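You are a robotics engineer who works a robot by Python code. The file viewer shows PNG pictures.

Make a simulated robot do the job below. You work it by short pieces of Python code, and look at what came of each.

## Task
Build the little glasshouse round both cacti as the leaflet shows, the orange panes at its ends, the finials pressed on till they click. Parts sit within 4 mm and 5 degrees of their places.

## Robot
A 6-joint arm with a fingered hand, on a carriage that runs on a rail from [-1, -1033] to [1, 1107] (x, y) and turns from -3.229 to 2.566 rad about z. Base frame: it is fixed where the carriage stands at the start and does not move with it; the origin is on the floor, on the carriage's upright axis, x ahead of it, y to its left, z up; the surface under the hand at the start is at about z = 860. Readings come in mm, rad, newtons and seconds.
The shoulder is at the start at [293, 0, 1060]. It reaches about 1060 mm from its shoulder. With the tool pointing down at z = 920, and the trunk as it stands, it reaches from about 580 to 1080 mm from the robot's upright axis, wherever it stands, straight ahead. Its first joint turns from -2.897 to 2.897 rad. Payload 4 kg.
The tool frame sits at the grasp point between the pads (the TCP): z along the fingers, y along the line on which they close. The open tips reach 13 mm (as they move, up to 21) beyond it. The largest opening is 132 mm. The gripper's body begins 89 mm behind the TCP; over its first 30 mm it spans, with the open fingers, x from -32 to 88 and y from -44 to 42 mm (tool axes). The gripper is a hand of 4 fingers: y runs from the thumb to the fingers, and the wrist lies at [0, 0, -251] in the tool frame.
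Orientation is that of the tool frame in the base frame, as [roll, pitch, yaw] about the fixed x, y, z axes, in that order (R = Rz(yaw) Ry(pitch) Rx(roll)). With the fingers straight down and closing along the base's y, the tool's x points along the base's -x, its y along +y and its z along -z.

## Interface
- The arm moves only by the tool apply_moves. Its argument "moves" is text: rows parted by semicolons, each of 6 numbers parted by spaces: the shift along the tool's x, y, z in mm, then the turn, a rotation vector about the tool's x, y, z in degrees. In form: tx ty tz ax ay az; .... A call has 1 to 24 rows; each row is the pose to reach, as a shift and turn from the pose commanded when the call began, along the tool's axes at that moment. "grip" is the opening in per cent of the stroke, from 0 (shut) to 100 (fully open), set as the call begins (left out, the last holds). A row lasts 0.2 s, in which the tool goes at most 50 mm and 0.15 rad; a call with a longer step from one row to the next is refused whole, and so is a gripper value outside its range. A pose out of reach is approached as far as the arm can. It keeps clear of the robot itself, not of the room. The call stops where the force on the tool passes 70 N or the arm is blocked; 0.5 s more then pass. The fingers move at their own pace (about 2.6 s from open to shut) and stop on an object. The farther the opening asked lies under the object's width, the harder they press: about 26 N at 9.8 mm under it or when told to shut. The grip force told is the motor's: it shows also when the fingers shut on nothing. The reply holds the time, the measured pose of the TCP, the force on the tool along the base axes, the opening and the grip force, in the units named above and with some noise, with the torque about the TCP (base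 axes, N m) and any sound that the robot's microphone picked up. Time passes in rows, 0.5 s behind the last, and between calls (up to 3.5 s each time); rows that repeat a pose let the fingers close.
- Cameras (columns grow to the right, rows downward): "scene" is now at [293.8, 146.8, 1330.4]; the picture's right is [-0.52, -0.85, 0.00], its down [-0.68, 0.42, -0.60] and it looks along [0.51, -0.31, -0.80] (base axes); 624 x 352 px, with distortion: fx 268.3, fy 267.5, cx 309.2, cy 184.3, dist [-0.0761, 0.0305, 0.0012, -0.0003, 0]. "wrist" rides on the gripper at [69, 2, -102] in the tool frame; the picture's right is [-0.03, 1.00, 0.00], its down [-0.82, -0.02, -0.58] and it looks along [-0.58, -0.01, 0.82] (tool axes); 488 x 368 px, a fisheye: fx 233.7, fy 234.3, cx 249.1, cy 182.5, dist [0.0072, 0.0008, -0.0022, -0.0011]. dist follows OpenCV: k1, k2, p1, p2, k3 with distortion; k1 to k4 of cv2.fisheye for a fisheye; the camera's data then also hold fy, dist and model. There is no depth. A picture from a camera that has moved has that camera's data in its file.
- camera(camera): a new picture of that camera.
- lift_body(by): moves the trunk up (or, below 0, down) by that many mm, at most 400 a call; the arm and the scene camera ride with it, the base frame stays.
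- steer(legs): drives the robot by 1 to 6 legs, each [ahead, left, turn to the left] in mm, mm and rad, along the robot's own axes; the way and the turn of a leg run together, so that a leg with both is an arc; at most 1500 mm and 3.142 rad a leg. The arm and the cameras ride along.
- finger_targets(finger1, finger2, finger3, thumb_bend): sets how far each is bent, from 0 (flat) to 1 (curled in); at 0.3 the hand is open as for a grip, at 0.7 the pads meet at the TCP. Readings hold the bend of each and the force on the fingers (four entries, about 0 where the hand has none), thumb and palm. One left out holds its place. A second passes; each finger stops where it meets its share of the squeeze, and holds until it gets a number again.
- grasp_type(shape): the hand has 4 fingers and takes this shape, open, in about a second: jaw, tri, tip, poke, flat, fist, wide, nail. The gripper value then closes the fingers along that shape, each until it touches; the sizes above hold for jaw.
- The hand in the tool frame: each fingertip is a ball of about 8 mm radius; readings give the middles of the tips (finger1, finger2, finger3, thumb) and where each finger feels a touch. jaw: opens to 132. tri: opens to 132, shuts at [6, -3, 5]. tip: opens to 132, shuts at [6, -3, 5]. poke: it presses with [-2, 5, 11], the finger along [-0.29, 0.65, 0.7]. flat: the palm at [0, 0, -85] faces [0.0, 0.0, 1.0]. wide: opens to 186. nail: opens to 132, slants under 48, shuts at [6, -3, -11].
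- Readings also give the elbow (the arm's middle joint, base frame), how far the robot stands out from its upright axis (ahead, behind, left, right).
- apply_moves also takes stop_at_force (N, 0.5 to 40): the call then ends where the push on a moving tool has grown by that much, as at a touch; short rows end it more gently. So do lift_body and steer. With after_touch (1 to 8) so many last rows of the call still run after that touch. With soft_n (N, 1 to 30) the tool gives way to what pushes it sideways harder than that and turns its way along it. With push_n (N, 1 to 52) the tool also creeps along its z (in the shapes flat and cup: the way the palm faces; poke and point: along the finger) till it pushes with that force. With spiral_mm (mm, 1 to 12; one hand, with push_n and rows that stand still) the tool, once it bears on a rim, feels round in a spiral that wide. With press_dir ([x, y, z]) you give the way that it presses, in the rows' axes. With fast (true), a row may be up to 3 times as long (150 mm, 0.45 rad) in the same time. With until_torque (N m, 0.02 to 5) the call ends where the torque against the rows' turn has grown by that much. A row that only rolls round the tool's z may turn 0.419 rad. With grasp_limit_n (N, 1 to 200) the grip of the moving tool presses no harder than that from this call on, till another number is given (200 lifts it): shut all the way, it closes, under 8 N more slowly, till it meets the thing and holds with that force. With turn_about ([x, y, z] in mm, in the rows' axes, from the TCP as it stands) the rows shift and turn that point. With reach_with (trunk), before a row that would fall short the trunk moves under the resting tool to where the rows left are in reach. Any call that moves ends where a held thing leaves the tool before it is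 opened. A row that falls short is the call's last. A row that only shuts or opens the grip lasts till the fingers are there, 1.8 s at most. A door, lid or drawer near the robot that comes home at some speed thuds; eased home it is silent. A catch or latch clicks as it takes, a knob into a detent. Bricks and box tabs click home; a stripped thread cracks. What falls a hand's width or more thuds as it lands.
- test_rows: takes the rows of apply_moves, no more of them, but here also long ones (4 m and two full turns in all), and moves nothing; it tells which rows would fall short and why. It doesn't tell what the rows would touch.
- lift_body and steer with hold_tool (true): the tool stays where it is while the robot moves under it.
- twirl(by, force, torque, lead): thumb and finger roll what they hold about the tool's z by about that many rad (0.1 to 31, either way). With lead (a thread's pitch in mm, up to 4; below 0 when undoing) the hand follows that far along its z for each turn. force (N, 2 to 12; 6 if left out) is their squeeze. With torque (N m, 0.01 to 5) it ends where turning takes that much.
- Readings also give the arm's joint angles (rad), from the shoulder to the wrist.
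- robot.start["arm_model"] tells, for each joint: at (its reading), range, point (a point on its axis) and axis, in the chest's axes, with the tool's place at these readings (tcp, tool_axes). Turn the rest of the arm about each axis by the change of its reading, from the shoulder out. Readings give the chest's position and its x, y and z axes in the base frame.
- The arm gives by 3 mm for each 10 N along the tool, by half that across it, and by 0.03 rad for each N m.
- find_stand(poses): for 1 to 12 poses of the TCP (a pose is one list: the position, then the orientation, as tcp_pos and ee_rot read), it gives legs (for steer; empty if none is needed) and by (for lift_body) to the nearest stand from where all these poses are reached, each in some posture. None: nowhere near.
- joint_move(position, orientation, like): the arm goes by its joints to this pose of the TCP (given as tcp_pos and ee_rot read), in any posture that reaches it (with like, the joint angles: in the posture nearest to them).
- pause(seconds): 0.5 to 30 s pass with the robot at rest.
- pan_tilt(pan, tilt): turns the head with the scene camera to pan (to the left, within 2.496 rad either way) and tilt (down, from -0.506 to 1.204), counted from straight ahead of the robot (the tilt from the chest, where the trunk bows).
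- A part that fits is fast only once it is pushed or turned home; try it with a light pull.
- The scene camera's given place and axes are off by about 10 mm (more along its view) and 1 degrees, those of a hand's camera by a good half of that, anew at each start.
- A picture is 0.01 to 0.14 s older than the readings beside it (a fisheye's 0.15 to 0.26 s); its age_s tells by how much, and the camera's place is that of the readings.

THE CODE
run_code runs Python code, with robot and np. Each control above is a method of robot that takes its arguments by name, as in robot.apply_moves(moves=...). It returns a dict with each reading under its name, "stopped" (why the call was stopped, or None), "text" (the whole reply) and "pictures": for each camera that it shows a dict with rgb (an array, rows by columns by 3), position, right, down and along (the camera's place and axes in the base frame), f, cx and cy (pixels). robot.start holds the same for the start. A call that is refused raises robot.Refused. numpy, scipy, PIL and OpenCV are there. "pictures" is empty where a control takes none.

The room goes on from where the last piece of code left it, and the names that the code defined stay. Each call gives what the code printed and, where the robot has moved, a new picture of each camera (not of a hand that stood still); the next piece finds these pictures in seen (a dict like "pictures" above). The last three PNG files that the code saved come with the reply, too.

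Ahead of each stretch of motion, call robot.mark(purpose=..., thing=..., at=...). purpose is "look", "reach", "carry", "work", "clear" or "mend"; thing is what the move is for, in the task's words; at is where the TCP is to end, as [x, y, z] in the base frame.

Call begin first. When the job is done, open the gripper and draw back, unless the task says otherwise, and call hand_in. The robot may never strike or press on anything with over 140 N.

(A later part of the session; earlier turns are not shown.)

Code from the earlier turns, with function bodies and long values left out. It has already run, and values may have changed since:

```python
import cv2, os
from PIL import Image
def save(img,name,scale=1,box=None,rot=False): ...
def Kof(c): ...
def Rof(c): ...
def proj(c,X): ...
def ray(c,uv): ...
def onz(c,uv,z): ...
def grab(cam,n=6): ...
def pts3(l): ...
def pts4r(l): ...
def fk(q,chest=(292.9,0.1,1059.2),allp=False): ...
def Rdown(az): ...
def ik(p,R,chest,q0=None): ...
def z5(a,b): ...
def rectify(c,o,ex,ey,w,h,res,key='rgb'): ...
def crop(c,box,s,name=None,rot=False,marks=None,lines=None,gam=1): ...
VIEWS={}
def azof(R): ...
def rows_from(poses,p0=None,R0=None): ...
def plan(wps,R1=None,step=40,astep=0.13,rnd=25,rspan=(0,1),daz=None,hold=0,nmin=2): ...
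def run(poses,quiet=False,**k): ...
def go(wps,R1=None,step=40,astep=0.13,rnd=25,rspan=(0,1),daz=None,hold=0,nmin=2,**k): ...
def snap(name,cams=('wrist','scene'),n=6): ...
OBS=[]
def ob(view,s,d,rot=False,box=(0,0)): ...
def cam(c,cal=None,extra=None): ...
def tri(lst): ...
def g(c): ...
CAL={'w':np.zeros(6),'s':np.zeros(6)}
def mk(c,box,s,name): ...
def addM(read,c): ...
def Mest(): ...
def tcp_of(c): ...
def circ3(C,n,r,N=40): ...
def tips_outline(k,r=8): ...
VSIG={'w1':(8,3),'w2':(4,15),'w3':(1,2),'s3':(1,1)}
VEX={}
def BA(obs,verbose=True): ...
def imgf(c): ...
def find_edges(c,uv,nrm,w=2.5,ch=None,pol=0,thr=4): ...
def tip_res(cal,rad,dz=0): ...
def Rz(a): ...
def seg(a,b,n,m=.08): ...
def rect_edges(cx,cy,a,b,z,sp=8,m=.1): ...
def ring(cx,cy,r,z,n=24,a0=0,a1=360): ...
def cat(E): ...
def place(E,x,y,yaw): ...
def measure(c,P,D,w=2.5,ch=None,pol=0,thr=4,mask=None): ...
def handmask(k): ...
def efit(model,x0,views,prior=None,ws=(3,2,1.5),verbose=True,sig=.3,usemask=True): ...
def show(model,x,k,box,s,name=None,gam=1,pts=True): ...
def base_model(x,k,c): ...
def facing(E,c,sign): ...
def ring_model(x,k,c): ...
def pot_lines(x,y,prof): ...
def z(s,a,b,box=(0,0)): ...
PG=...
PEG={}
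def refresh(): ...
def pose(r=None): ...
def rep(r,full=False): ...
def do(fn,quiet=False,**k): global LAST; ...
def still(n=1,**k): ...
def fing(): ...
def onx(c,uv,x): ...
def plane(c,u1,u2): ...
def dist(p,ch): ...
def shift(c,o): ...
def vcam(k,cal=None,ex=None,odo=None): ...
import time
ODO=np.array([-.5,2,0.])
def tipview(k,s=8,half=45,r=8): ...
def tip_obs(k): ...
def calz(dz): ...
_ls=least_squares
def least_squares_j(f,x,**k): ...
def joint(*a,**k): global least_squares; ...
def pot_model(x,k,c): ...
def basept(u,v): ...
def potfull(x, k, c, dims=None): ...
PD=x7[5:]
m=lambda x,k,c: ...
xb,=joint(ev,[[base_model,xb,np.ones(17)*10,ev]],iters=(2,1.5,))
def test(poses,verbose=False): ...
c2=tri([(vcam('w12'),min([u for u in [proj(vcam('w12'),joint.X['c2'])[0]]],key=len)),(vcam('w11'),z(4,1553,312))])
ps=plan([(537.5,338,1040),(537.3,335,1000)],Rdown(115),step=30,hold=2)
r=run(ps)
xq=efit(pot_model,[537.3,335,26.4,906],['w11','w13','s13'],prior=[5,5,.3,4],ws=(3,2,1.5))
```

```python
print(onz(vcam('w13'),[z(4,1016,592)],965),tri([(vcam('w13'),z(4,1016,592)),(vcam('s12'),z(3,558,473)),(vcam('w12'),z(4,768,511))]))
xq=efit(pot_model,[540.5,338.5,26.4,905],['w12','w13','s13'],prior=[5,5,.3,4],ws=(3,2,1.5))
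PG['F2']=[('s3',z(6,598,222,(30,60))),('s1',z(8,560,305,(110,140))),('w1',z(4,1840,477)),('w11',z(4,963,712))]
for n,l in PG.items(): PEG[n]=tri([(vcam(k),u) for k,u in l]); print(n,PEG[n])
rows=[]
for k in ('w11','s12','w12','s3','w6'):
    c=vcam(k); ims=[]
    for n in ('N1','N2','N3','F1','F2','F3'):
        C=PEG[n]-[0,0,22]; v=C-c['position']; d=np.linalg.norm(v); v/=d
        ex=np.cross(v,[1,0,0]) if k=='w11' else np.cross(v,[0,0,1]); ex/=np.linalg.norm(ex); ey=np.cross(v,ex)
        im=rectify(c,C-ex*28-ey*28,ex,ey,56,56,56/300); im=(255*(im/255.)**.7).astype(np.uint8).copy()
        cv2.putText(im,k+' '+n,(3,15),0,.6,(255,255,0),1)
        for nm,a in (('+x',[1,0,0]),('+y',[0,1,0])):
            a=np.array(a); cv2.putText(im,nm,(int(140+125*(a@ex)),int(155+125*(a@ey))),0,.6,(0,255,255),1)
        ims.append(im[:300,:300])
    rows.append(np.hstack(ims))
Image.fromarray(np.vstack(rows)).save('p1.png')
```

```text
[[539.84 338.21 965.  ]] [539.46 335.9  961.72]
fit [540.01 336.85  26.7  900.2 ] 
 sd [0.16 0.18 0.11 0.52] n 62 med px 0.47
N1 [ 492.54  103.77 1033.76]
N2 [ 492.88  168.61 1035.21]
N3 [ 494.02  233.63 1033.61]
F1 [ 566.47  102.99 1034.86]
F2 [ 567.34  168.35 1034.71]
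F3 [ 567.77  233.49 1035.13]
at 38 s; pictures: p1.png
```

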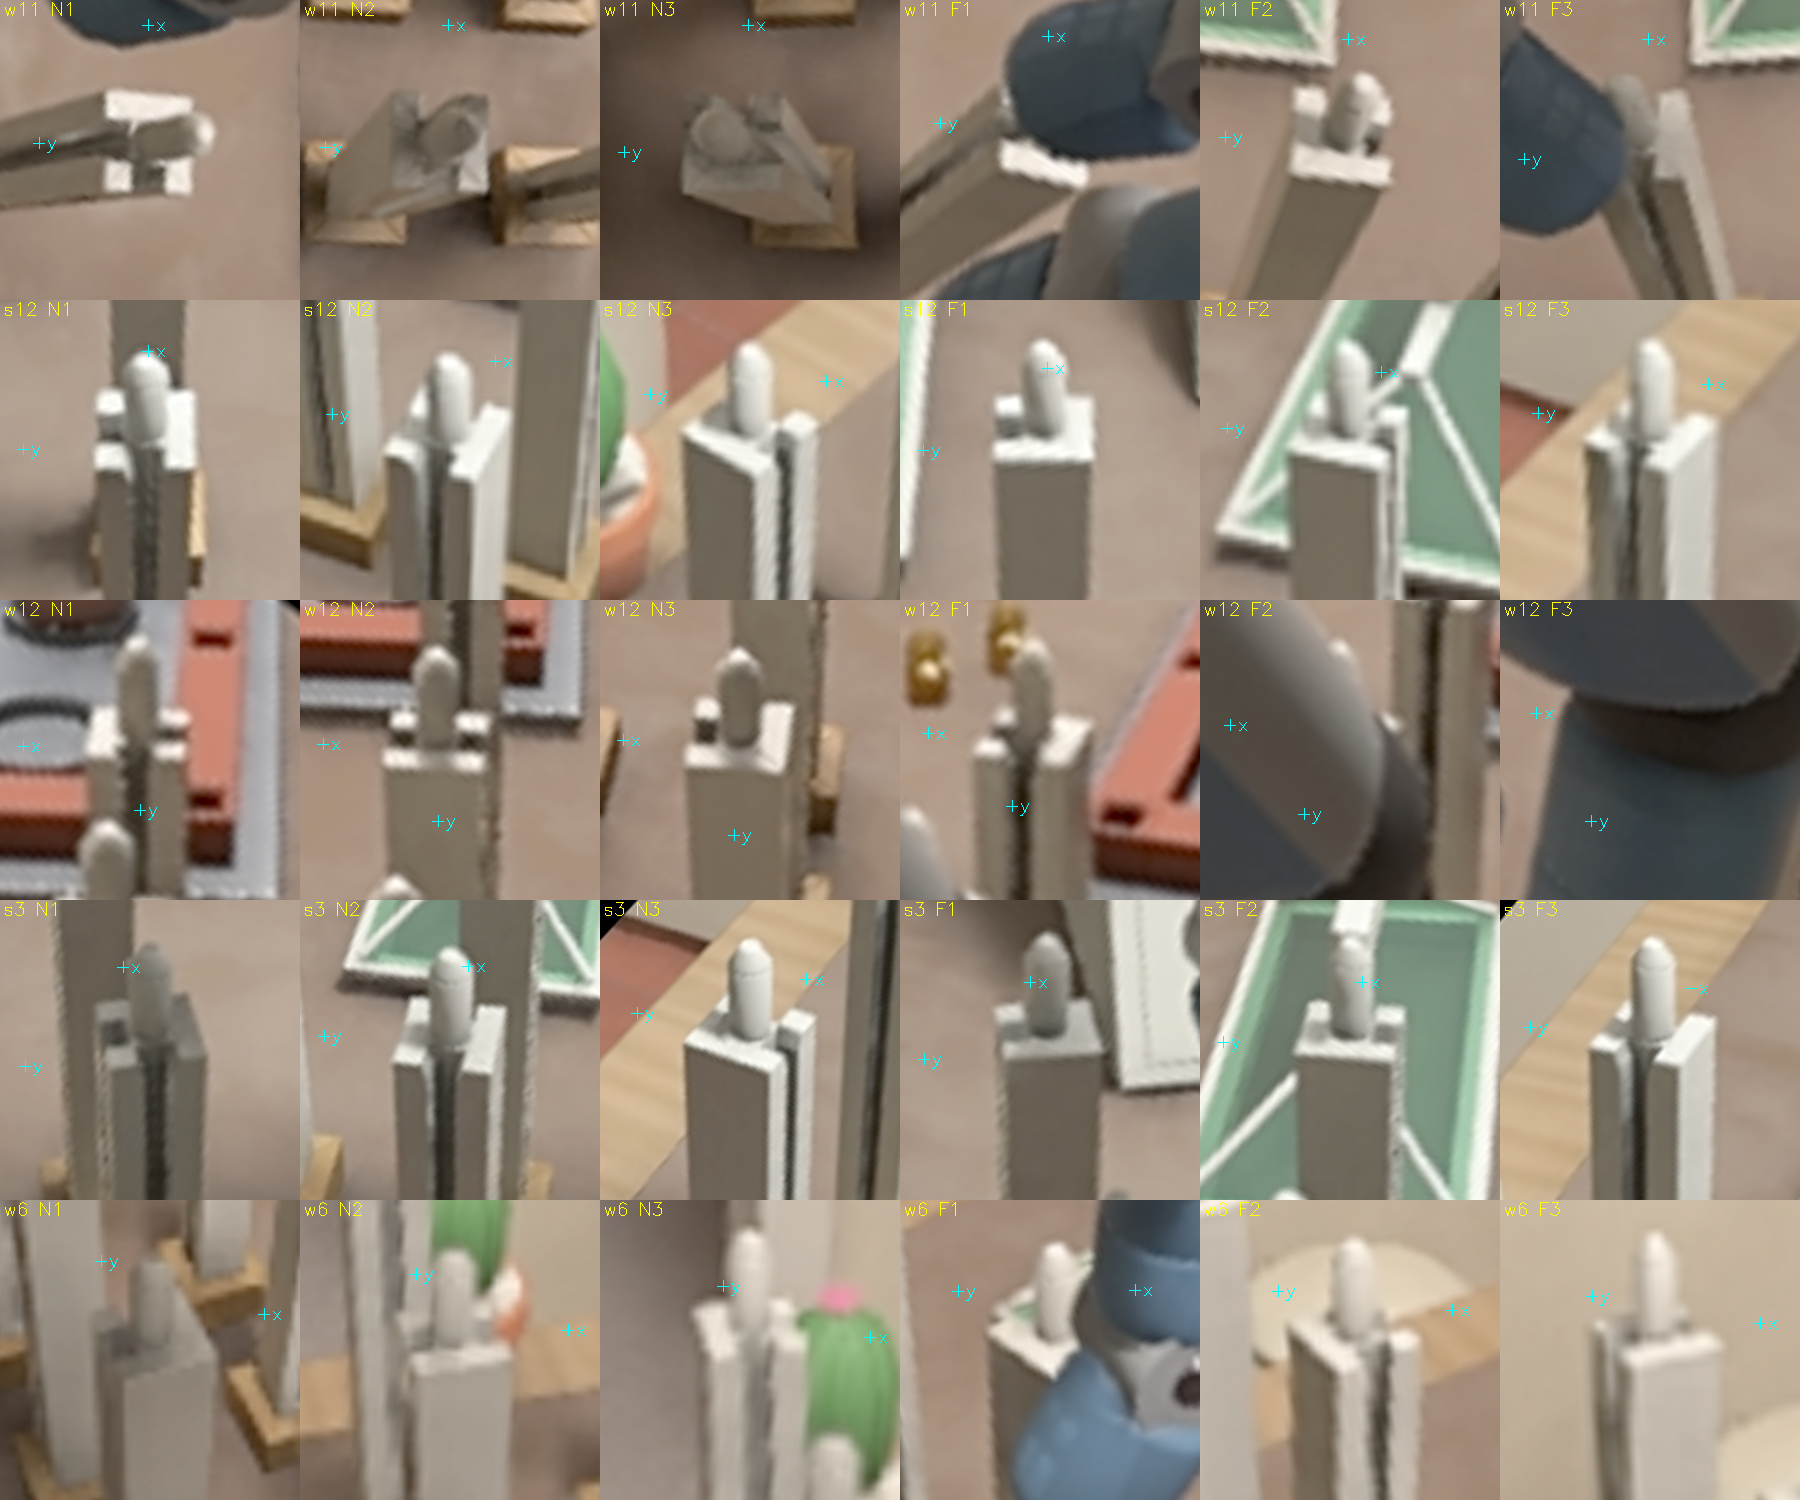

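```python
robot.mark(purpose='reach',thing='second cactus',at=[540,337.3,902])
ps=plan([(540,337.3,965),(540,337.3,902)],Rdown(115),step=25,hold=1); print(test(ps))
r=run(ps)
snap('14')
m=lambda x,k,c:potfull(x,k,c,PD)
x14=efit(m,[540,337.3,860,0,0],['w14'],prior=[5,5,8,1,1],ws=(5,4,3,2,1.5),usemask=False)
show(m,x14,'w14',(150,90,350,290),5,'p1.png')
```

```text
every row is in reach
t 39.3 tcp [539.08 336.18 903.37] az 115.20 tilt [-0.2, 0.6] F [0.6, -0.9, 0.4] T [-0.02, -0.03, 0.01] gap 74.2 gf 0.1 stop None
fit [539.97 334.65 859.68  -0.01  -0.52] 
 sd [0.07 0.12 0.26 0.97 1.34] n 51 med px 0.10
at 39 s; pictures: scene, wrist, p1.png
```

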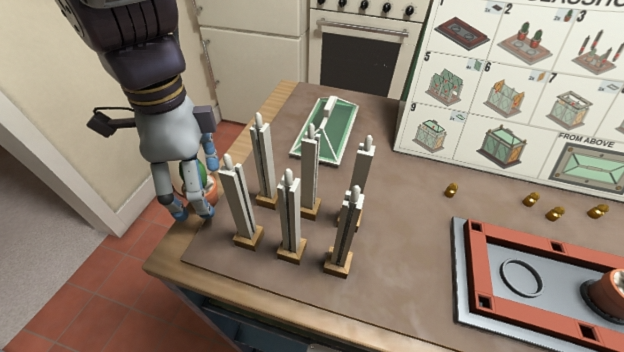

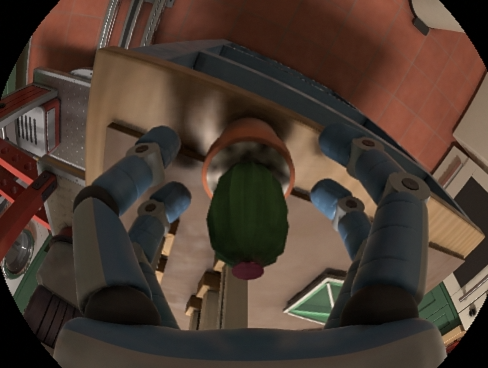

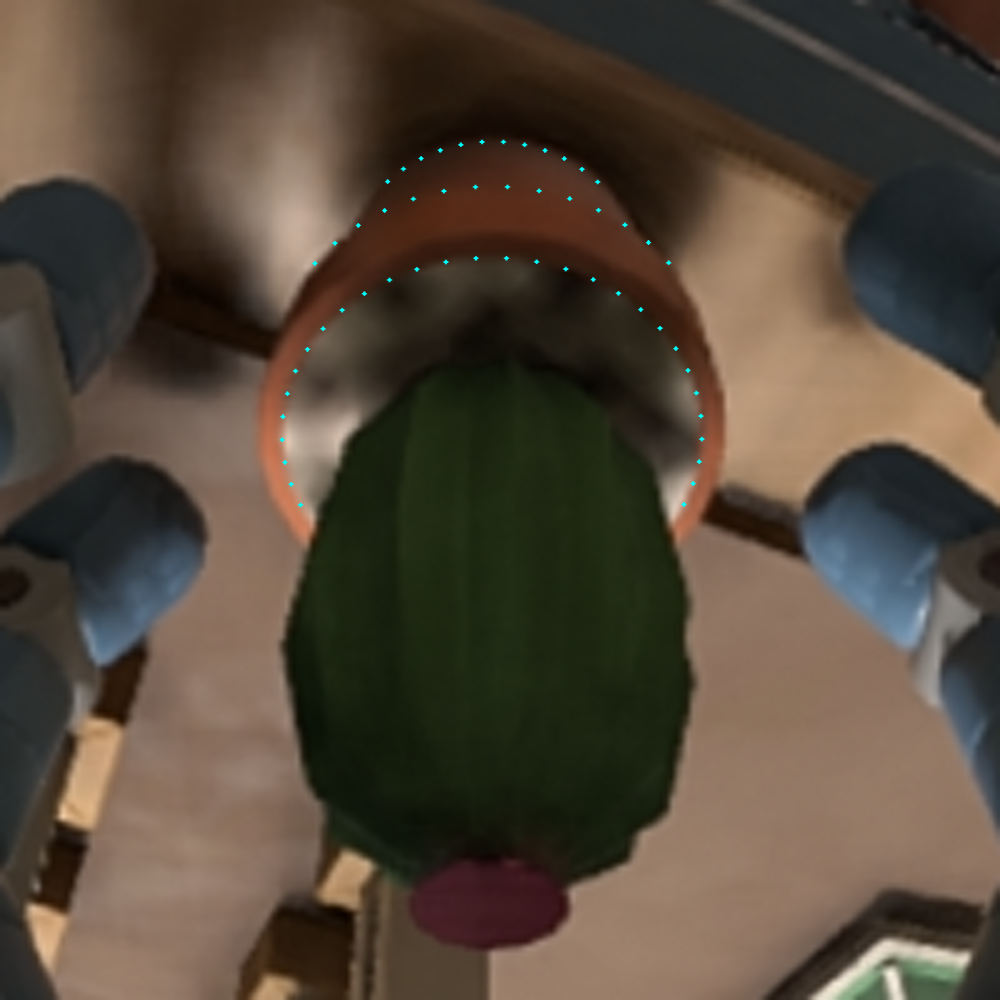

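```python
robot.mark(purpose='reach',thing='second cactus',at=[540,334.7,900.5])
R=Rdown(115); g=np.array([540,334.7,900.5])
r=run([(g,R),(g,R)],grip=0,grasp_limit_n=9); fing()
if r['finger_force']<7: r=still(2); fing()
snap('15',cams=('wrist',))
x15=efit(m,x14,['w15'],prior=[5,5,8,30,30],ws=(4,3,2,1.5),usemask=False)
```

```text
t 40.2 tcp [539.88 335.99 900.38] az 114.63 tilt [-0.8, 0.6] F [-0.3, 0.7, -0.4] T [0.02, 0.05, 0.04] gap 55.1 gf 0.1 stop None
   tips [[18.8, 36.1, 5.4], [-17.6, 35.8, 5.4], [-17.9, -36.1, 5.4], [18.7, -35.5, 5.6]] ff [0.0, 0.0, 0.0, 0.1, 0.0, 0.0] bend [0.53, 0.53, 0.53, 0.54]
t 41.9 tcp [539.88 336.15 899.91] az 114.63 tilt [-0.8, 0.6] F [0.3, 0.3, -0.3] T [-0.02, -0.01, 0.01] gap 35.8 gf 6.5 stop None
    mean force: [0.17, -0.12, 0.06]
    touch: [[12.7, 19.9, 5.0], [-16.7, 21.2, 5.9], [-16.0, -22.1, 4.7], [15.9, -20.0, 4.8]]
   tips [[17.5, 25.0, 4.8], [-17.8, 26.1, 5.3], [-18.0, -27.3, 4.8], [18.3, -25.1, 4.6]] ff [4.6, 6.7, 6.2, 0.0, 6.3, 0.0] bend [0.6, 0.59, 0.59, 0.59]
fit [540.86 336.27 862.35   3.78  -7.56] 
 sd [0.2  0.13 0.21 4.64 2.73] n 48 med px 0.10
at 42 s; pictures: scene, wrist
```

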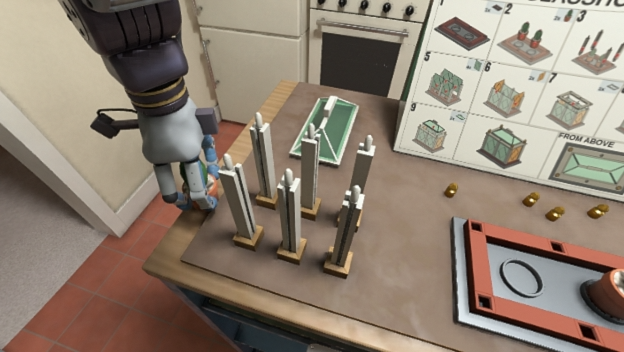

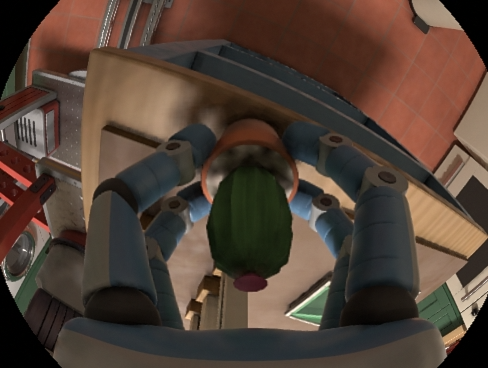

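```python
robot.mark(purpose='carry',thing='second cactus',at=[541,-135,919])
ps=plan([(540,336,1110),(541,60,1105),(541,-5,1040)],Rdown(92),step=40,rnd=50,rspan=(.3,1)); print(test(ps))
r=run(ps); fing()
r=do(robot.steer,legs=[[0,-130,0]]); print(r['robot x, y, heading'],r['chest position']); fing()
snap('16')
```

```text
every row is in reach
t 45.4 tcp [ 542.06   -5.47 1040.62] az 92.42 tilt [-0.1, -2.4] F [0.3, -0.7, -1.2] T [-0.03, 0.0, 0.0] gap 35.6 gf 8.8 stop None
    touch: [[15.4, 20.6, 5.6], [-15.6, 21.1, 4.5], [-15.3, -21.9, 5.1], [15.5, -20.2, 4.6]]
   tips [[18.1, 23.6, 5.3], [-17.8, 26.1, 5.3], [-18.0, -26.0, 4.4], [18.9, -24.1, 5.2]] ff [7.3, 8.7, 8.5, 0.1, 6.8, 0.1] bend [0.6, 0.59, 0.59, 0.6]
t 46.8 tcp [ 542.57 -133.13 1040.8 ] az 92.37 tilt [0.3, -1.6] F [-0.1, 0.0, -1.2] T [-0.02, 0.01, -0.04] gap 35.6 gf 9.2 stop None
    touch: [[15.3, 20.1, 4.5], [-16.0, 19.7, 5.0], [-14.5, -21.3, 5.5], [15.1, -20.6, 5.3]]
[-0.8, -229.7, -0.002] [318.1, -231.3, 940.4]
   tips [[18.1, 23.6, 5.3], [-17.8, 26.1, 5.3], [-18.0, -26.0, 4.4], [18.9, -24.1, 5.2]] ff [7.2, 8.7, 8.4, 0.0, 6.7, 0.0] bend [0.6, 0.59, 0.59, 0.6]
at 47 s; pictures: scene, wrist
```

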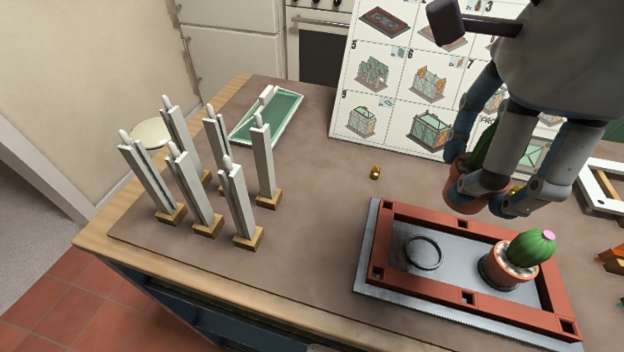

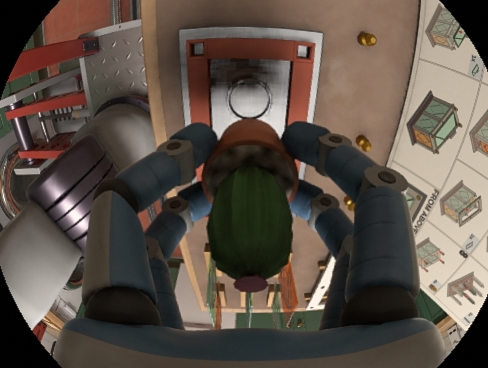

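```python
def stand_of(k):
    try: i=int(k[1:])
    except: return 3
    return 0 if i<=4 else 1 if i<=11 else 2 if i<=15 else 3
ODOS=np.array([ODO+[2,2,0],[2,2,0],[0,0,0.]])
def vcam(k,cal=None,ex=None,odo=None):
    c=cam(k,cal,VEX.get(k) if ex is None else ex); s=stand_of(k)
    return shift(c,(ODOS if odo is None else odo)[s]) if s<3 else c
def joint(eviews,models,obs=None,iters=(2,1.5),verbose=True,nfev=8):
    global ODOS
    obs=OBS if obs is None else obs
    names=sorted({o[1] for o in obs}); names=[n for n in names if sum(o[1]==n for o in obs)>1]; obs=[o for o in obs if o[1] in names]
    views=sorted({o[0] for o in obs}|set(eviews)); nv=len(views)
    sg=np.array([np.repeat(VSIG.get(v,(.15,.4)),3) for v in views])
    X0=np.array([tri([(vcam(o[0]),o[2:]) for o in obs if o[1]==n]) for n in names]).reshape(-1,3)
    oo={v:([names.index(o[1]) for o in obs if o[0]==v],np.array([o[2:] for o in obs if o[0]==v])) for v in views}
    x=np.concatenate([CAL['w'],CAL['s'],ODOS.ravel(),np.concatenate([VEX.get(v,np.zeros(6)) for v in views]),X0.ravel()]+[m[1] for m in models]); x00=x.copy()
    i0=21; i1=i0+6*nv; i2=i1+X0.size; offs=np.r_[i2,i2+np.cumsum([len(m[1]) for m in models])]
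    Mt,Mr=Mest()
    def camof(x,i): return vcam(views[i],{'w':x[:6],'s':x[6:12]},x[i0+6*i:i0+6+6*i],x[12:21].reshape(3,3))
    rob=lambda r:np.sign(r)*np.sqrt(np.log1p((r/.8)**2))*.8
    for w in iters:
        cs0={v:camof(x,i) for i,v in enumerate(views)}; M={}
        for j,m in enumerate(models):
            for k in m[3]:
                q=[measure(cs0[k],P,D,w=w,mask=handmask(k),**o) for P,D,o in m[0](x[offs[j]:offs[j+1]],k,cs0[k])]
                if q: M[j,k]=[np.concatenate([a[i] for a in q]) for i in range(3)]
        cache={}; rc={}
        def f(x):
            res=[]
            for i,k in enumerate(views):
                s=stand_of(k); ck=(k,x[:6].tobytes() if k[0]=='w' else x[6:12].tobytes(),x[i0+6*i:i0+6+6*i].tobytes(),x[12+3*s:15+3*s].tobytes() if s<3 else 0)
                if ck not in cache: cache[ck]=camof(x,i)
                c=cache[ck]
                for j in range(len(models)):
                    if (j,k) not in M: continue
                    e,n,ok=M[j,k]; key=(j,k,x[offs[j]:offs[j+1]].tobytes())
                    if key not in cache: cache[key]=np.concatenate([q[0] for q in models[j][0](x[offs[j]:offs[j+1]],k,cs0[k])])[ok]
                    if (ck,key) not in rc: rc[ck,key]=rob(((proj(c,cache[key])-e[ok])*n[ok]).sum(1)/.5)
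                    res.append(rc[ck,key])
                if oo[k][0]:
                    Xk=x[i1:i2].reshape(-1,3)[oo[k][0]]; key=Xk.tobytes()
                    if (ck,key) not in rc: rc[ck,key]=rob(((proj(c,Xk)-oo[k][1])/.5).ravel())
                    res.append(rc[ck,key])
            return np.concatenate(res+[(x[i0:i1].reshape(-1,6)/sg).ravel(),x[:3]/4,x[3:6]/8,x[6:9]/8,x[9:12]/15,x[12:21]/5,[((Mt+Mr@x[:3])[2]+104.8)/.3]]+[(x[offs[j]:offs[j+1]]-x00[offs[j]:offs[j+1]])/m[2] for j,m in enumerate(models)])
        s=_ls(f,x,max_nfev=nfev,x_scale=1.); x=s.x
    sd=np.sqrt(np.diag(np.linalg.pinv(s.jac.T@s.jac)))
    CAL['w']=x[:6].copy(); CAL['s']=x[6:12].copy(); ODOS=x[12:21].reshape(3,3).copy(); VEX.update(zip(views,x[i0:i1].reshape(-1,6)))
    if verbose:
        print('w',x[:6],sd[:6],'tool',Mt+Mr@x[:3]); print('s',x[6:12],sd[6:12]); print('odo',ODOS.ravel())
        print({v:VEX[v].round(1).tolist() for v in views if np.abs(VEX[v]).max()>.5})
        for j,m in enumerate(models): print(x[offs[j]:offs[j+1]],'sd',sd[offs[j]:offs[j]+3])
    joint.X=dict(zip(names,x[i1:i2].reshape(-1,3)))
    return [x[offs[j]:offs[j+1]] for j in range(len(models))]
mb=lambda x,k,c: base_model(np.r_[x[:3],xb[3:]],k,c)
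for v in (['w16'],['s16'],['s12']): print(v); xx=efit(mb,xb[:3],v,prior=[10]*3,ws=(6,5,4,3,2,1.5))
x16=efit(m,np.r_[pose()[0]-[0,0,37],0,0],['w16'],prior=[5,5,8,30,30],ws=(4,3,2,1.5),usemask=False); print(pose()[0])
```

```text
['w16']
fit [ 543.15 -182.19   -0.32] 
 sd [0.1  0.08 0.07] n 105 med px 0.16
['s16']
fit [ 540.82 -185.19   -0.24] 
 sd [0.05 0.08 0.05] n 196 med px 0.15
['s12']
fit [ 540.98 -184.75   -0.17] 
 sd [0.08 0.08 0.06] n 142 med px 0.13
fit [ 543.68 -133.38 1003.15   -0.85  -12.58] 
 sd [0.16 0.13 0.22 4.03 2.57] n 44 med px 0.09
[ 542.57 -133.13 1040.8 ]
at 47 s; pictures: none, as the robot has not moved
```

```python
ODOS=np.zeros((3,3))
ob('w11',4,dict(c2=(1553,312),roNL=(1236,665),roNR=(1003,718),roFR=(1111,1017),roFL=(1281,976),lL=(867,892),pNL=(360,413)))
ob('w12',4,dict(c2=(768,511),matNL=(668,171),roFL=(900,1057)))
ob('w13',4,dict(c2=(1016,592),matNL=(628,368),roNL=(1260,870),roNR=(1122,1025)))
ob('s12',3,dict(c2=(558,473),matNL=(541,777),lL=(1178,450),roNL=(868,459),roNR=(1016,492),roFR=(1076,314),pNL=(1366,962),pFL=(1358,651)))
VSIG.update({'w11':(1,2),'w12':(1,1),'w16':(.7,.7),'s12':(.3,.5),'s16':(.3,.5),'w10':(.2,.5)})
ev=['w1','w2','w3','w4','w6','s1','s3','s5','s6','w9','s9','w10','w11','s11','s12','w16','s16']
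t0=time.time()
xb,=joint(ev,[[base_model,xb,np.ones(17)*10,ev]],iters=(4,3,2,1.5)); print(time.time()-t0)
for v in ev: 
    xx=efit(mb,xb[:3],[v],prior=[10]*3,ws=(3,2,1.5),verbose=False); print(v,xx-xb[:3])
```

```text
w [-0.95  2.45 -2.92  4.98  3.45 -2.37] [0.28 0.29 0.29 0.8  0.86 0.7 ] tool [  69.36    0.98 -104.81]
s [ 9.42  1.94  0.96 -9.06 22.6  -9.71] [0.3  0.41 0.35 0.75 0.67 0.64]
odo [-1.03  1.74 -0.7   0.01  0.87 -0.64 -0.41  0.41  0.43]
{'s1': [0.0, -0.2, 0.0, 0.7, 0.1, -0.1], 's3': [-0.2, -0.6, 0.5, 0.2, 0.1, 0.0], 'w1': [-0.2, 7.5, 2.8, -1.5, 1.6, -0.4], 'w10': [0.2, 0.6, 0.5, -0.5, 0.3, -0.1], 'w11': [0.5, 0.9, -1.7, -2.5, -2.0, -3.0], 'w12': [1.1, -0.4, -0.2, 0.1, 0.3, 0.1], 'w16': [0.1, 1.1, 0.2, -0.2, 0.0, -0.0], 'w2': [-0.5, 1.5, -2.0, 1.6, -1.8, -4.6]}
[ 542.03 -184.77   -0.27   78.75  133.58  877.5    66.24  121.15  896.11   43.84   98.81   54.75  109.73    6.63   50.     24.    876.  ] sd [0.38 0.38 0.07]
22.53982162475586
w1 [-0.01 -0.01 -0.01]
w2 [-0.01 -0.03 -0.05]
w3 [ 0.01 -0.02 -0.01]
w4 [0.36 0.03 0.11]
w6 [-0.4   0.02 -0.08]
s1 [-0.13  0.18  0.04]
s3 [-0.02 -0.02 -0.03]
s5 [-0.01 -0.04 -0.01]
s6 [ 0.02  0.03 -0.01]
w9 [-0.23  0.35  0.15]
s9 [ 0.02  0.03 -0.02]
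w10 [ 0.03 -0.09 -0.02]
w11 [ 0.   -0.1  -0.08]
s11 [ 0.02  0.03 -0.01]
s12 [0.06 0.03 0.09]
w16 [-0.03  0.02 -0.02]
s16 [ 0.   -0.02  0.  ]
at 47 s; pictures: none, as the robot has not moved
```

```python
x16=efit(m,x16,['w16'],prior=[5,5,8,30,30],ws=(2,1.5),usemask=False)
cw=cam('w16'); 
def inhand(k,X):
    p,R=tcp_of(VIEWS[k]); c0=cam(k); c1=vcam(k)
    Y=Rof(c0)@(Rof(c1).T@(np.array(X)-c1['position']))+c0['position']
    return R.T@(Y-p)
o=inhand('w16',x16[:3]); print(o)
g1=basept(0,50); R1=Rdown(92); tgt=np.r_[g1,878]-R1@o; print(tgt)
robot.mark(purpose='carry',thing='second cactus',at=list(tgt))
ps=plan([tgt+[0,0,20]],R1,step=28,hold=1); print(test(ps+[(tgt-[0,0,3],R1)]))
r=run(ps); snap('17')
x17=efit(m,np.r_[pose()[0]+pose()[1]@o,x16[3:]],['w17'],prior=[5,5,8,30,30],ws=(3,2,1.5),usemask=False)
print(g1); efit(mb,xb[:3],['w17'],prior=[10]*3,ws=(3,2,1.5))
show(m,x17,'w17',(150,60,350,240),6,'p1.png')
```

```text
fit [ 545.19 -134.92 1000.7   -39.41    1.71] 
 sd [ 0.82  0.48  0.69 20.09 11.62] n 21 med px 0.22
[-0.77  2.48 40.58]
[ 539.76 -134.08  918.58]
every row is in reach
t 49.1 tcp [ 539.18 -133.48  937.27] az 91.94 tilt [-3.1, -3.2] F [0.1, 0.1, -0.9] T [0.0, -0.01, 0.0] gap 35.5 gf 9.0 stop None
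    touch: [[15.6, 20.2, 5.1], [-16.0, 21.5, 5.0], [-15.8, -22.4, 5.2], [15.2, -19.5, 4.6]]
fit [ 538.8  -134.96  898.77    8.51   33.15] 
 sd [0.2  0.2  0.55 6.32 2.92] n 39 med px 0.26
[ 542.27 -134.77]
fit [ 540.73 -185.28   -0.27] 
 sd [0.05 0.05 0.03] n 146 med px 0.18
at 49 s; pictures: scene, wrist, p1.png
```

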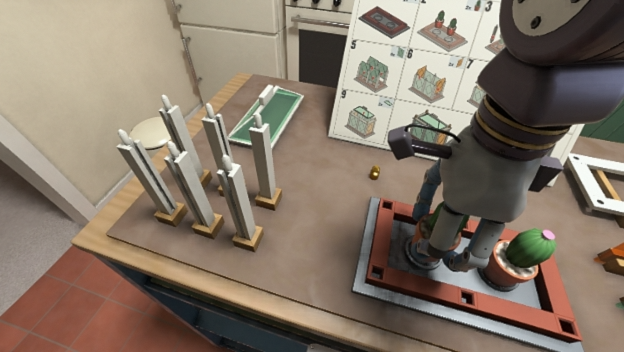

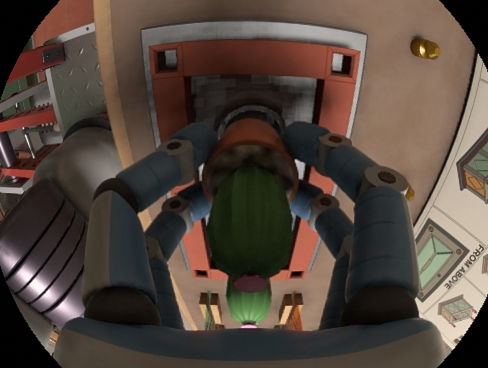

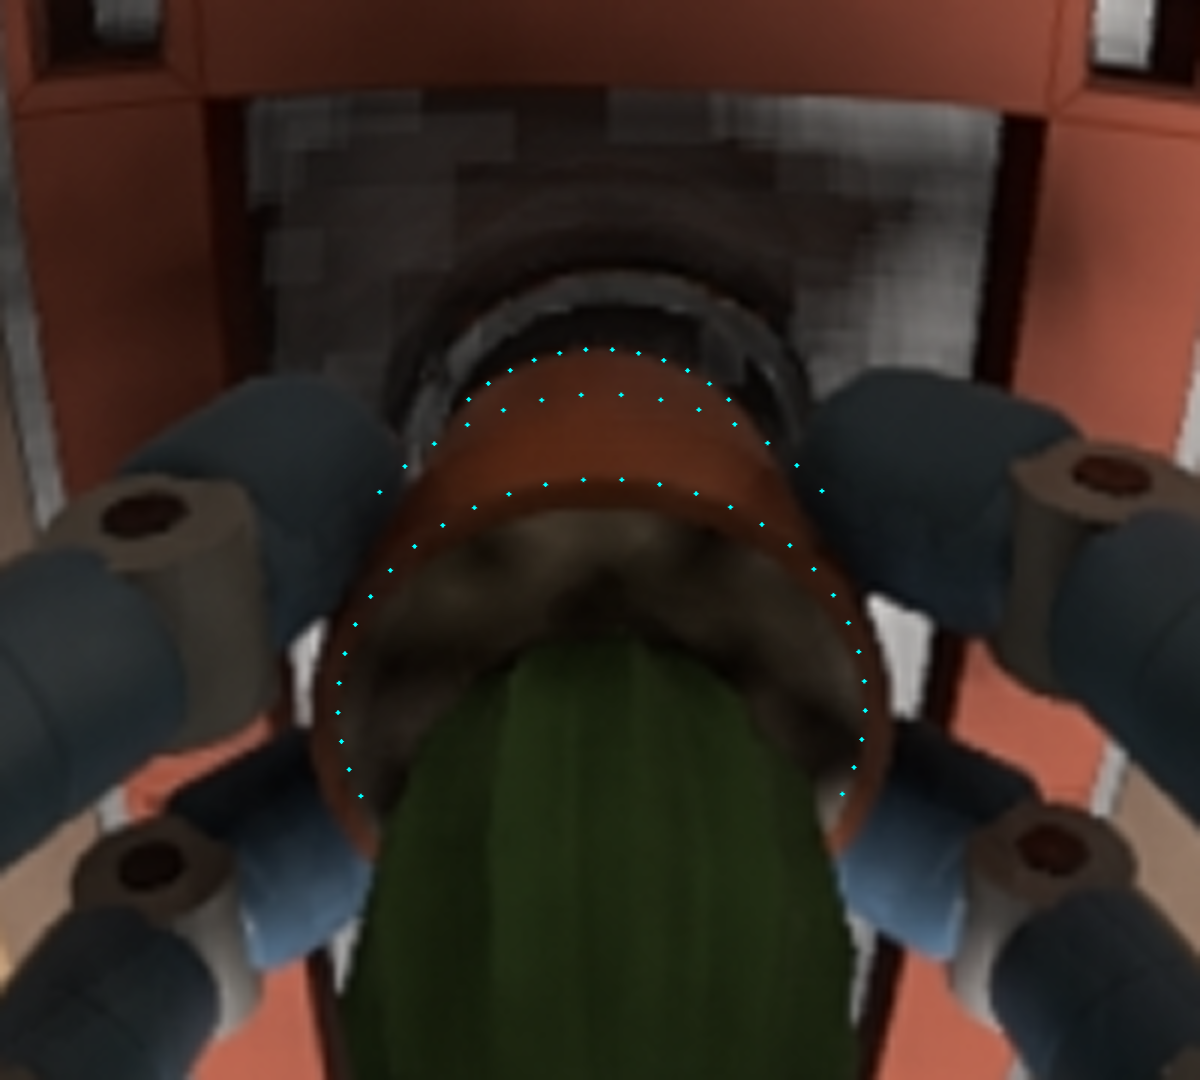

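```python
VEX.pop('w17',None)
ev+=['w17','s17']
xb,=joint(ev,[[base_model,xb,np.ones(17)*10,ev]],iters=(2,1.5))
p,R=pose()
x17=efit(m,np.r_[p+R@[0,0.5,37],0,0],['w17'],prior=[3,3,3,15,15],ws=(3,2,1.5),usemask=False)
xl=efit(mb,xb[:3],['w17'],prior=[10]*3,ws=(3,2,1.5))
print('ring',(Rz(xl[2])@[0,50,0]+[xl[0],xl[1],0]),'tcp',p)
im=show(m,x17,'w17',(150,60,350,240),6)
rc=Rz(xl[2])@[0,50,0]+[xl[0],xl[1],886.5]
for u in (proj(vcam('w17'),np.vstack([ring(rc[0],rc[1],22.5,rc[2],40,30,150)[0],ring(rc[0],rc[1],25.7,rc[2],40,30,150)[0]]))-[150,60]+.5)*6-.5: cv2.circle(im,(int(u[0]),int(u[1])),1,(255,255,0),-1)
Image.fromarray(im).save('p1.png')
```

```text
w [-0.37  2.27 -3.    4.77  2.87 -2.09] [0.2  0.23 0.26 0.68 0.81 0.66] tool [  69.52    1.5  -104.81]
s [ 9.38  2.45  0.85 -8.83 22.71 -9.12] [0.26 0.38 0.33 0.72 0.63 0.61]
odo [-1.35  1.03 -0.61 -0.15  0.57 -0.6  -0.5  -0.09  0.92]
{'s1': [-0.0, -0.2, 0.0, 0.7, -0.1, -0.2], 's3': [-0.3, -0.7, 0.5, 0.1, 0.0, -0.0], 'w1': [-0.3, 7.3, 2.8, -1.6, 1.6, -0.3], 'w10': [0.3, 0.6, 0.6, -0.5, 0.3, -0.1], 'w11': [0.1, 0.9, -1.6, -2.3, -2.1, -2.8], 'w12': [0.9, -0.2, -0.2, 0.0, 0.2, 0.1], 'w16': [-0.9, 1.4, 0.6, -0.4, -0.2, -0.1], 'w2': [-0.7, 1.5, -1.9, 1.6, -1.5, -4.4], 'w3': [0.2, 0.3, -0.2, -0.1, 0.1, 0.5], 'w9': [-0.2, -0.3, -0.3, 0.5, -0.3, 0.0]}
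[ 541.36 -185.06   -0.3    78.71  133.51  877.46   66.21  121.12  896.07   43.83   98.79   54.74  109.69    6.69   50.     24.    876.  ] sd [0.17 0.17 0.05]
fit [ 539.52 -134.16  899.63    5.33  -19.04] 
 sd [0.15 0.12 0.25 3.86 2.33] n 48 med px 0.12
fit [ 541.34 -185.07   -0.3 ] 
 sd [0.05 0.05 0.03] n 145 med px 0.15
ring [ 541.6  -135.07    0.  ] tcp [ 539.18 -133.48  937.27]
at 49 s; pictures: p1.png
```

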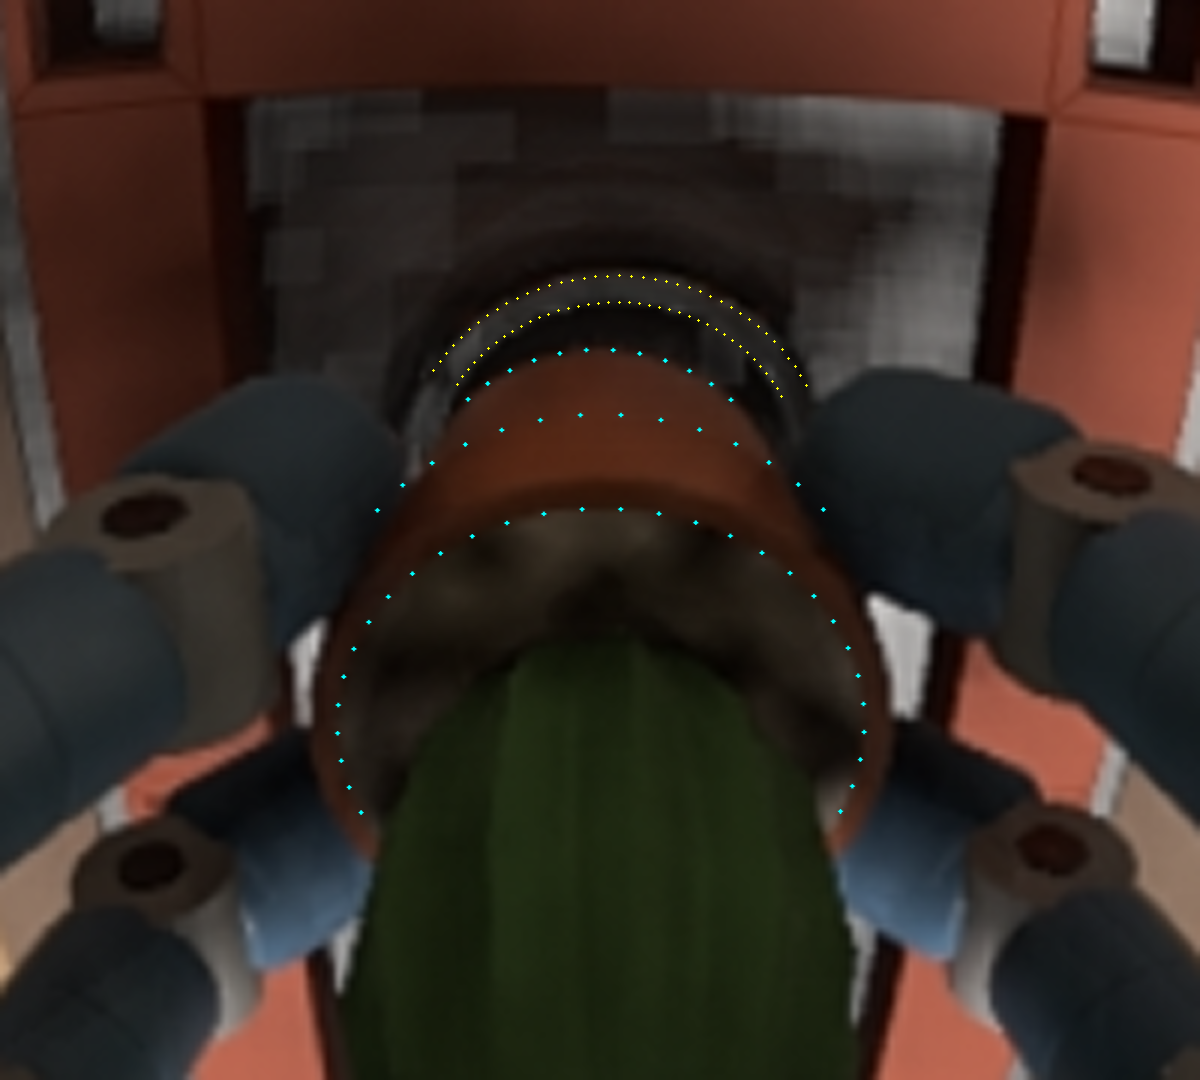

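```python
p,R=pose(); tgt=p+[2.2,-0.9,878-899.6]
robot.mark(purpose='carry',thing='second cactus',at=list(tgt))
r=go([tgt+[0,0,14],tgt+[0,0,-3]],R,step=5,rnd=3,stop_at_force=4); fing()
snap('18')
x18=efit(m,np.r_[x17[:3]+pose()[0]-p,x17[3:]],['w18'],prior=[3,3,3,15,15],ws=(3,2,1.5),usemask=False)
show(m,x18,'w18',(150,60,350,240),5,'p1.png')
```

```text
t 50.9 tcp [ 542.05 -135.48  917.75] az 91.93 tilt [-1.7, -3.0] F [0.1, -0.1, 0.8] T [0.01, -0.04, -0.01] gap 35.5 gf 9.0 stop stopped in row 6: the force on the tool changed by as much as was asked; the commanded pose now lies on the row's line, as far along as the tool got
    touch: [[15.5, 20.0, 4.5], [-15.9, 21.3, 4.8], [-16.1, -21.6, 4.5], [15.2, -20.3, 4.7]]
    stopped in row 6: the force on the tool changed by as much as was asked; the commanded pose now lies on the row's line, as far along as the tool got
   tips [[17.1, 24.0, 3.8], [-17.8, 26.1, 5.3], [-18.0, -26.0, 4.4], [18.9, -24.1, 5.2]] ff [8.0, 10.1, 9.7, 0.1, 8.4, 0.0] bend [0.61, 0.59, 0.59, 0.6]
fit [ 542.37 -136.33  880.22    2.01  -18.99] 
 sd [0.2  0.15 0.25 4.94 2.6 ] n 51 med px 0.15
at 51 s; pictures: scene, wrist, p1.png
```

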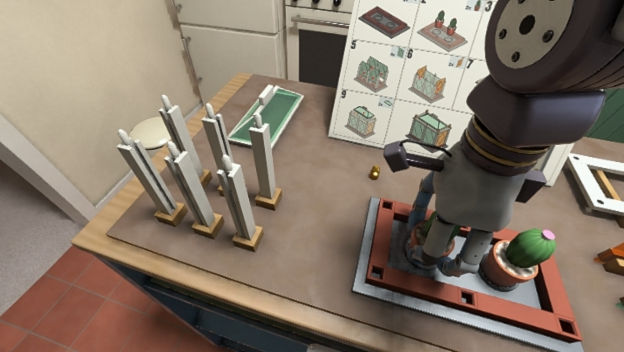

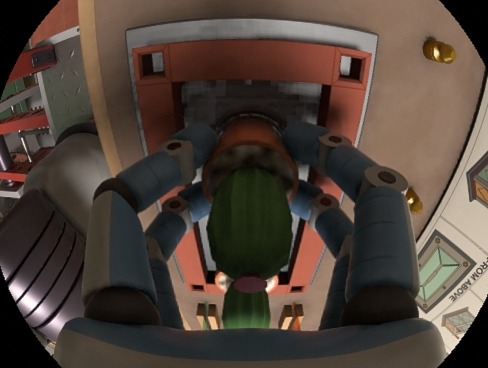

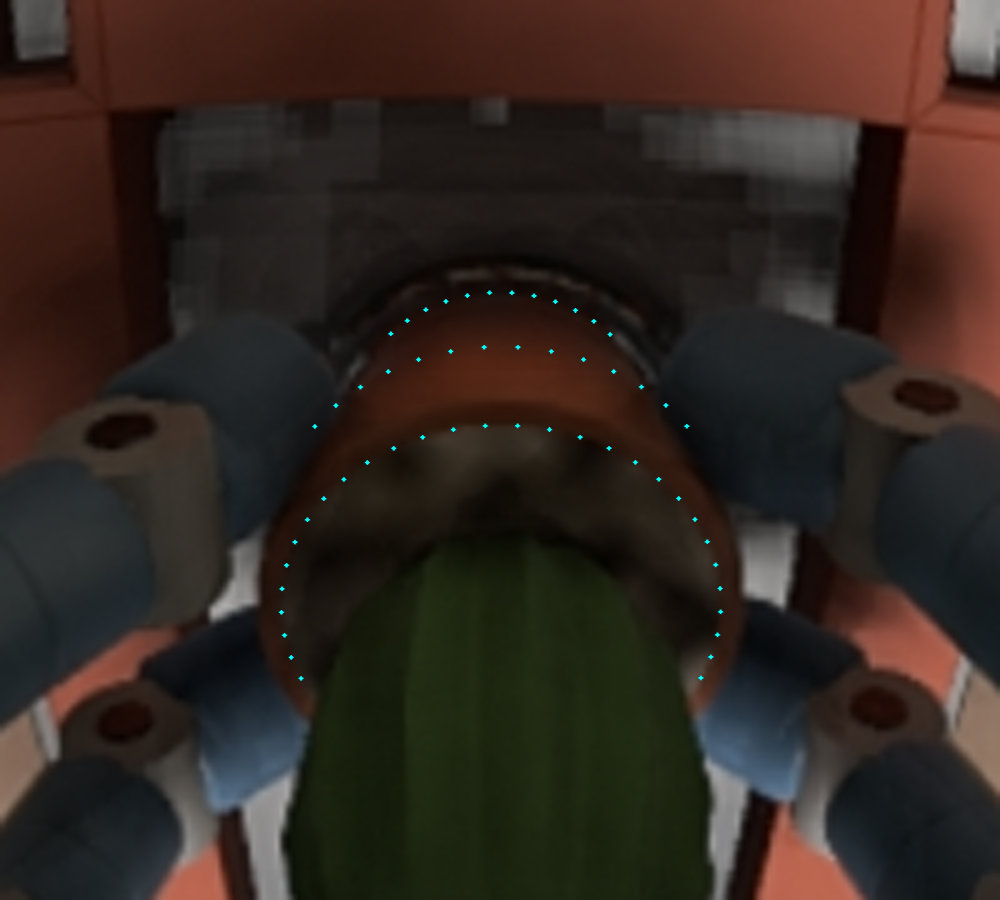

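```python
p,R=pose()
robot.mark(purpose='clear',thing='second cactus',at=[p[0],p[1],1030])
r=run([(p,R)]+plan([p+[0,0,112]],R,step=30),grip=42)
robot.mark(purpose='reach',thing='corner post',at=[566,103,1065])
r=do(robot.grasp_type,shape='tri'); fing()
snap('19')
crop(VIEWS['w19'],(0,0,488,368),3,'p1.png')
```

```text
t 53.6 tcp [ 538.67 -134.86 1028.67] az 91.89 tilt [-2.9, -2.6] F [-0.1, -0.1, -0.4] T [0.01, -0.02, 0.05] gap 55.7 gf 0.0 stop None
t 54.5 tcp [ 538.95 -134.81 1028.44] az 91.89 tilt [-3.1, -2.8] F [-0.8, -0.5, 0.1] T [0.01, -0.01, 0.02] gap 124.5 gf 0.2 stop None
   tips [[18.2, 73.2, 5.0], [-18.4, 72.9, 4.3], [-18.0, -73.8, 4.5], [18.1, -73.2, 4.8]] ff [0.1, 0.0, 0.0, 0.1, 0.1, 0.0] bend [0.3, 0.3, 0.3, 0.33]
at 55 s; pictures: scene, wrist, p1.png
```

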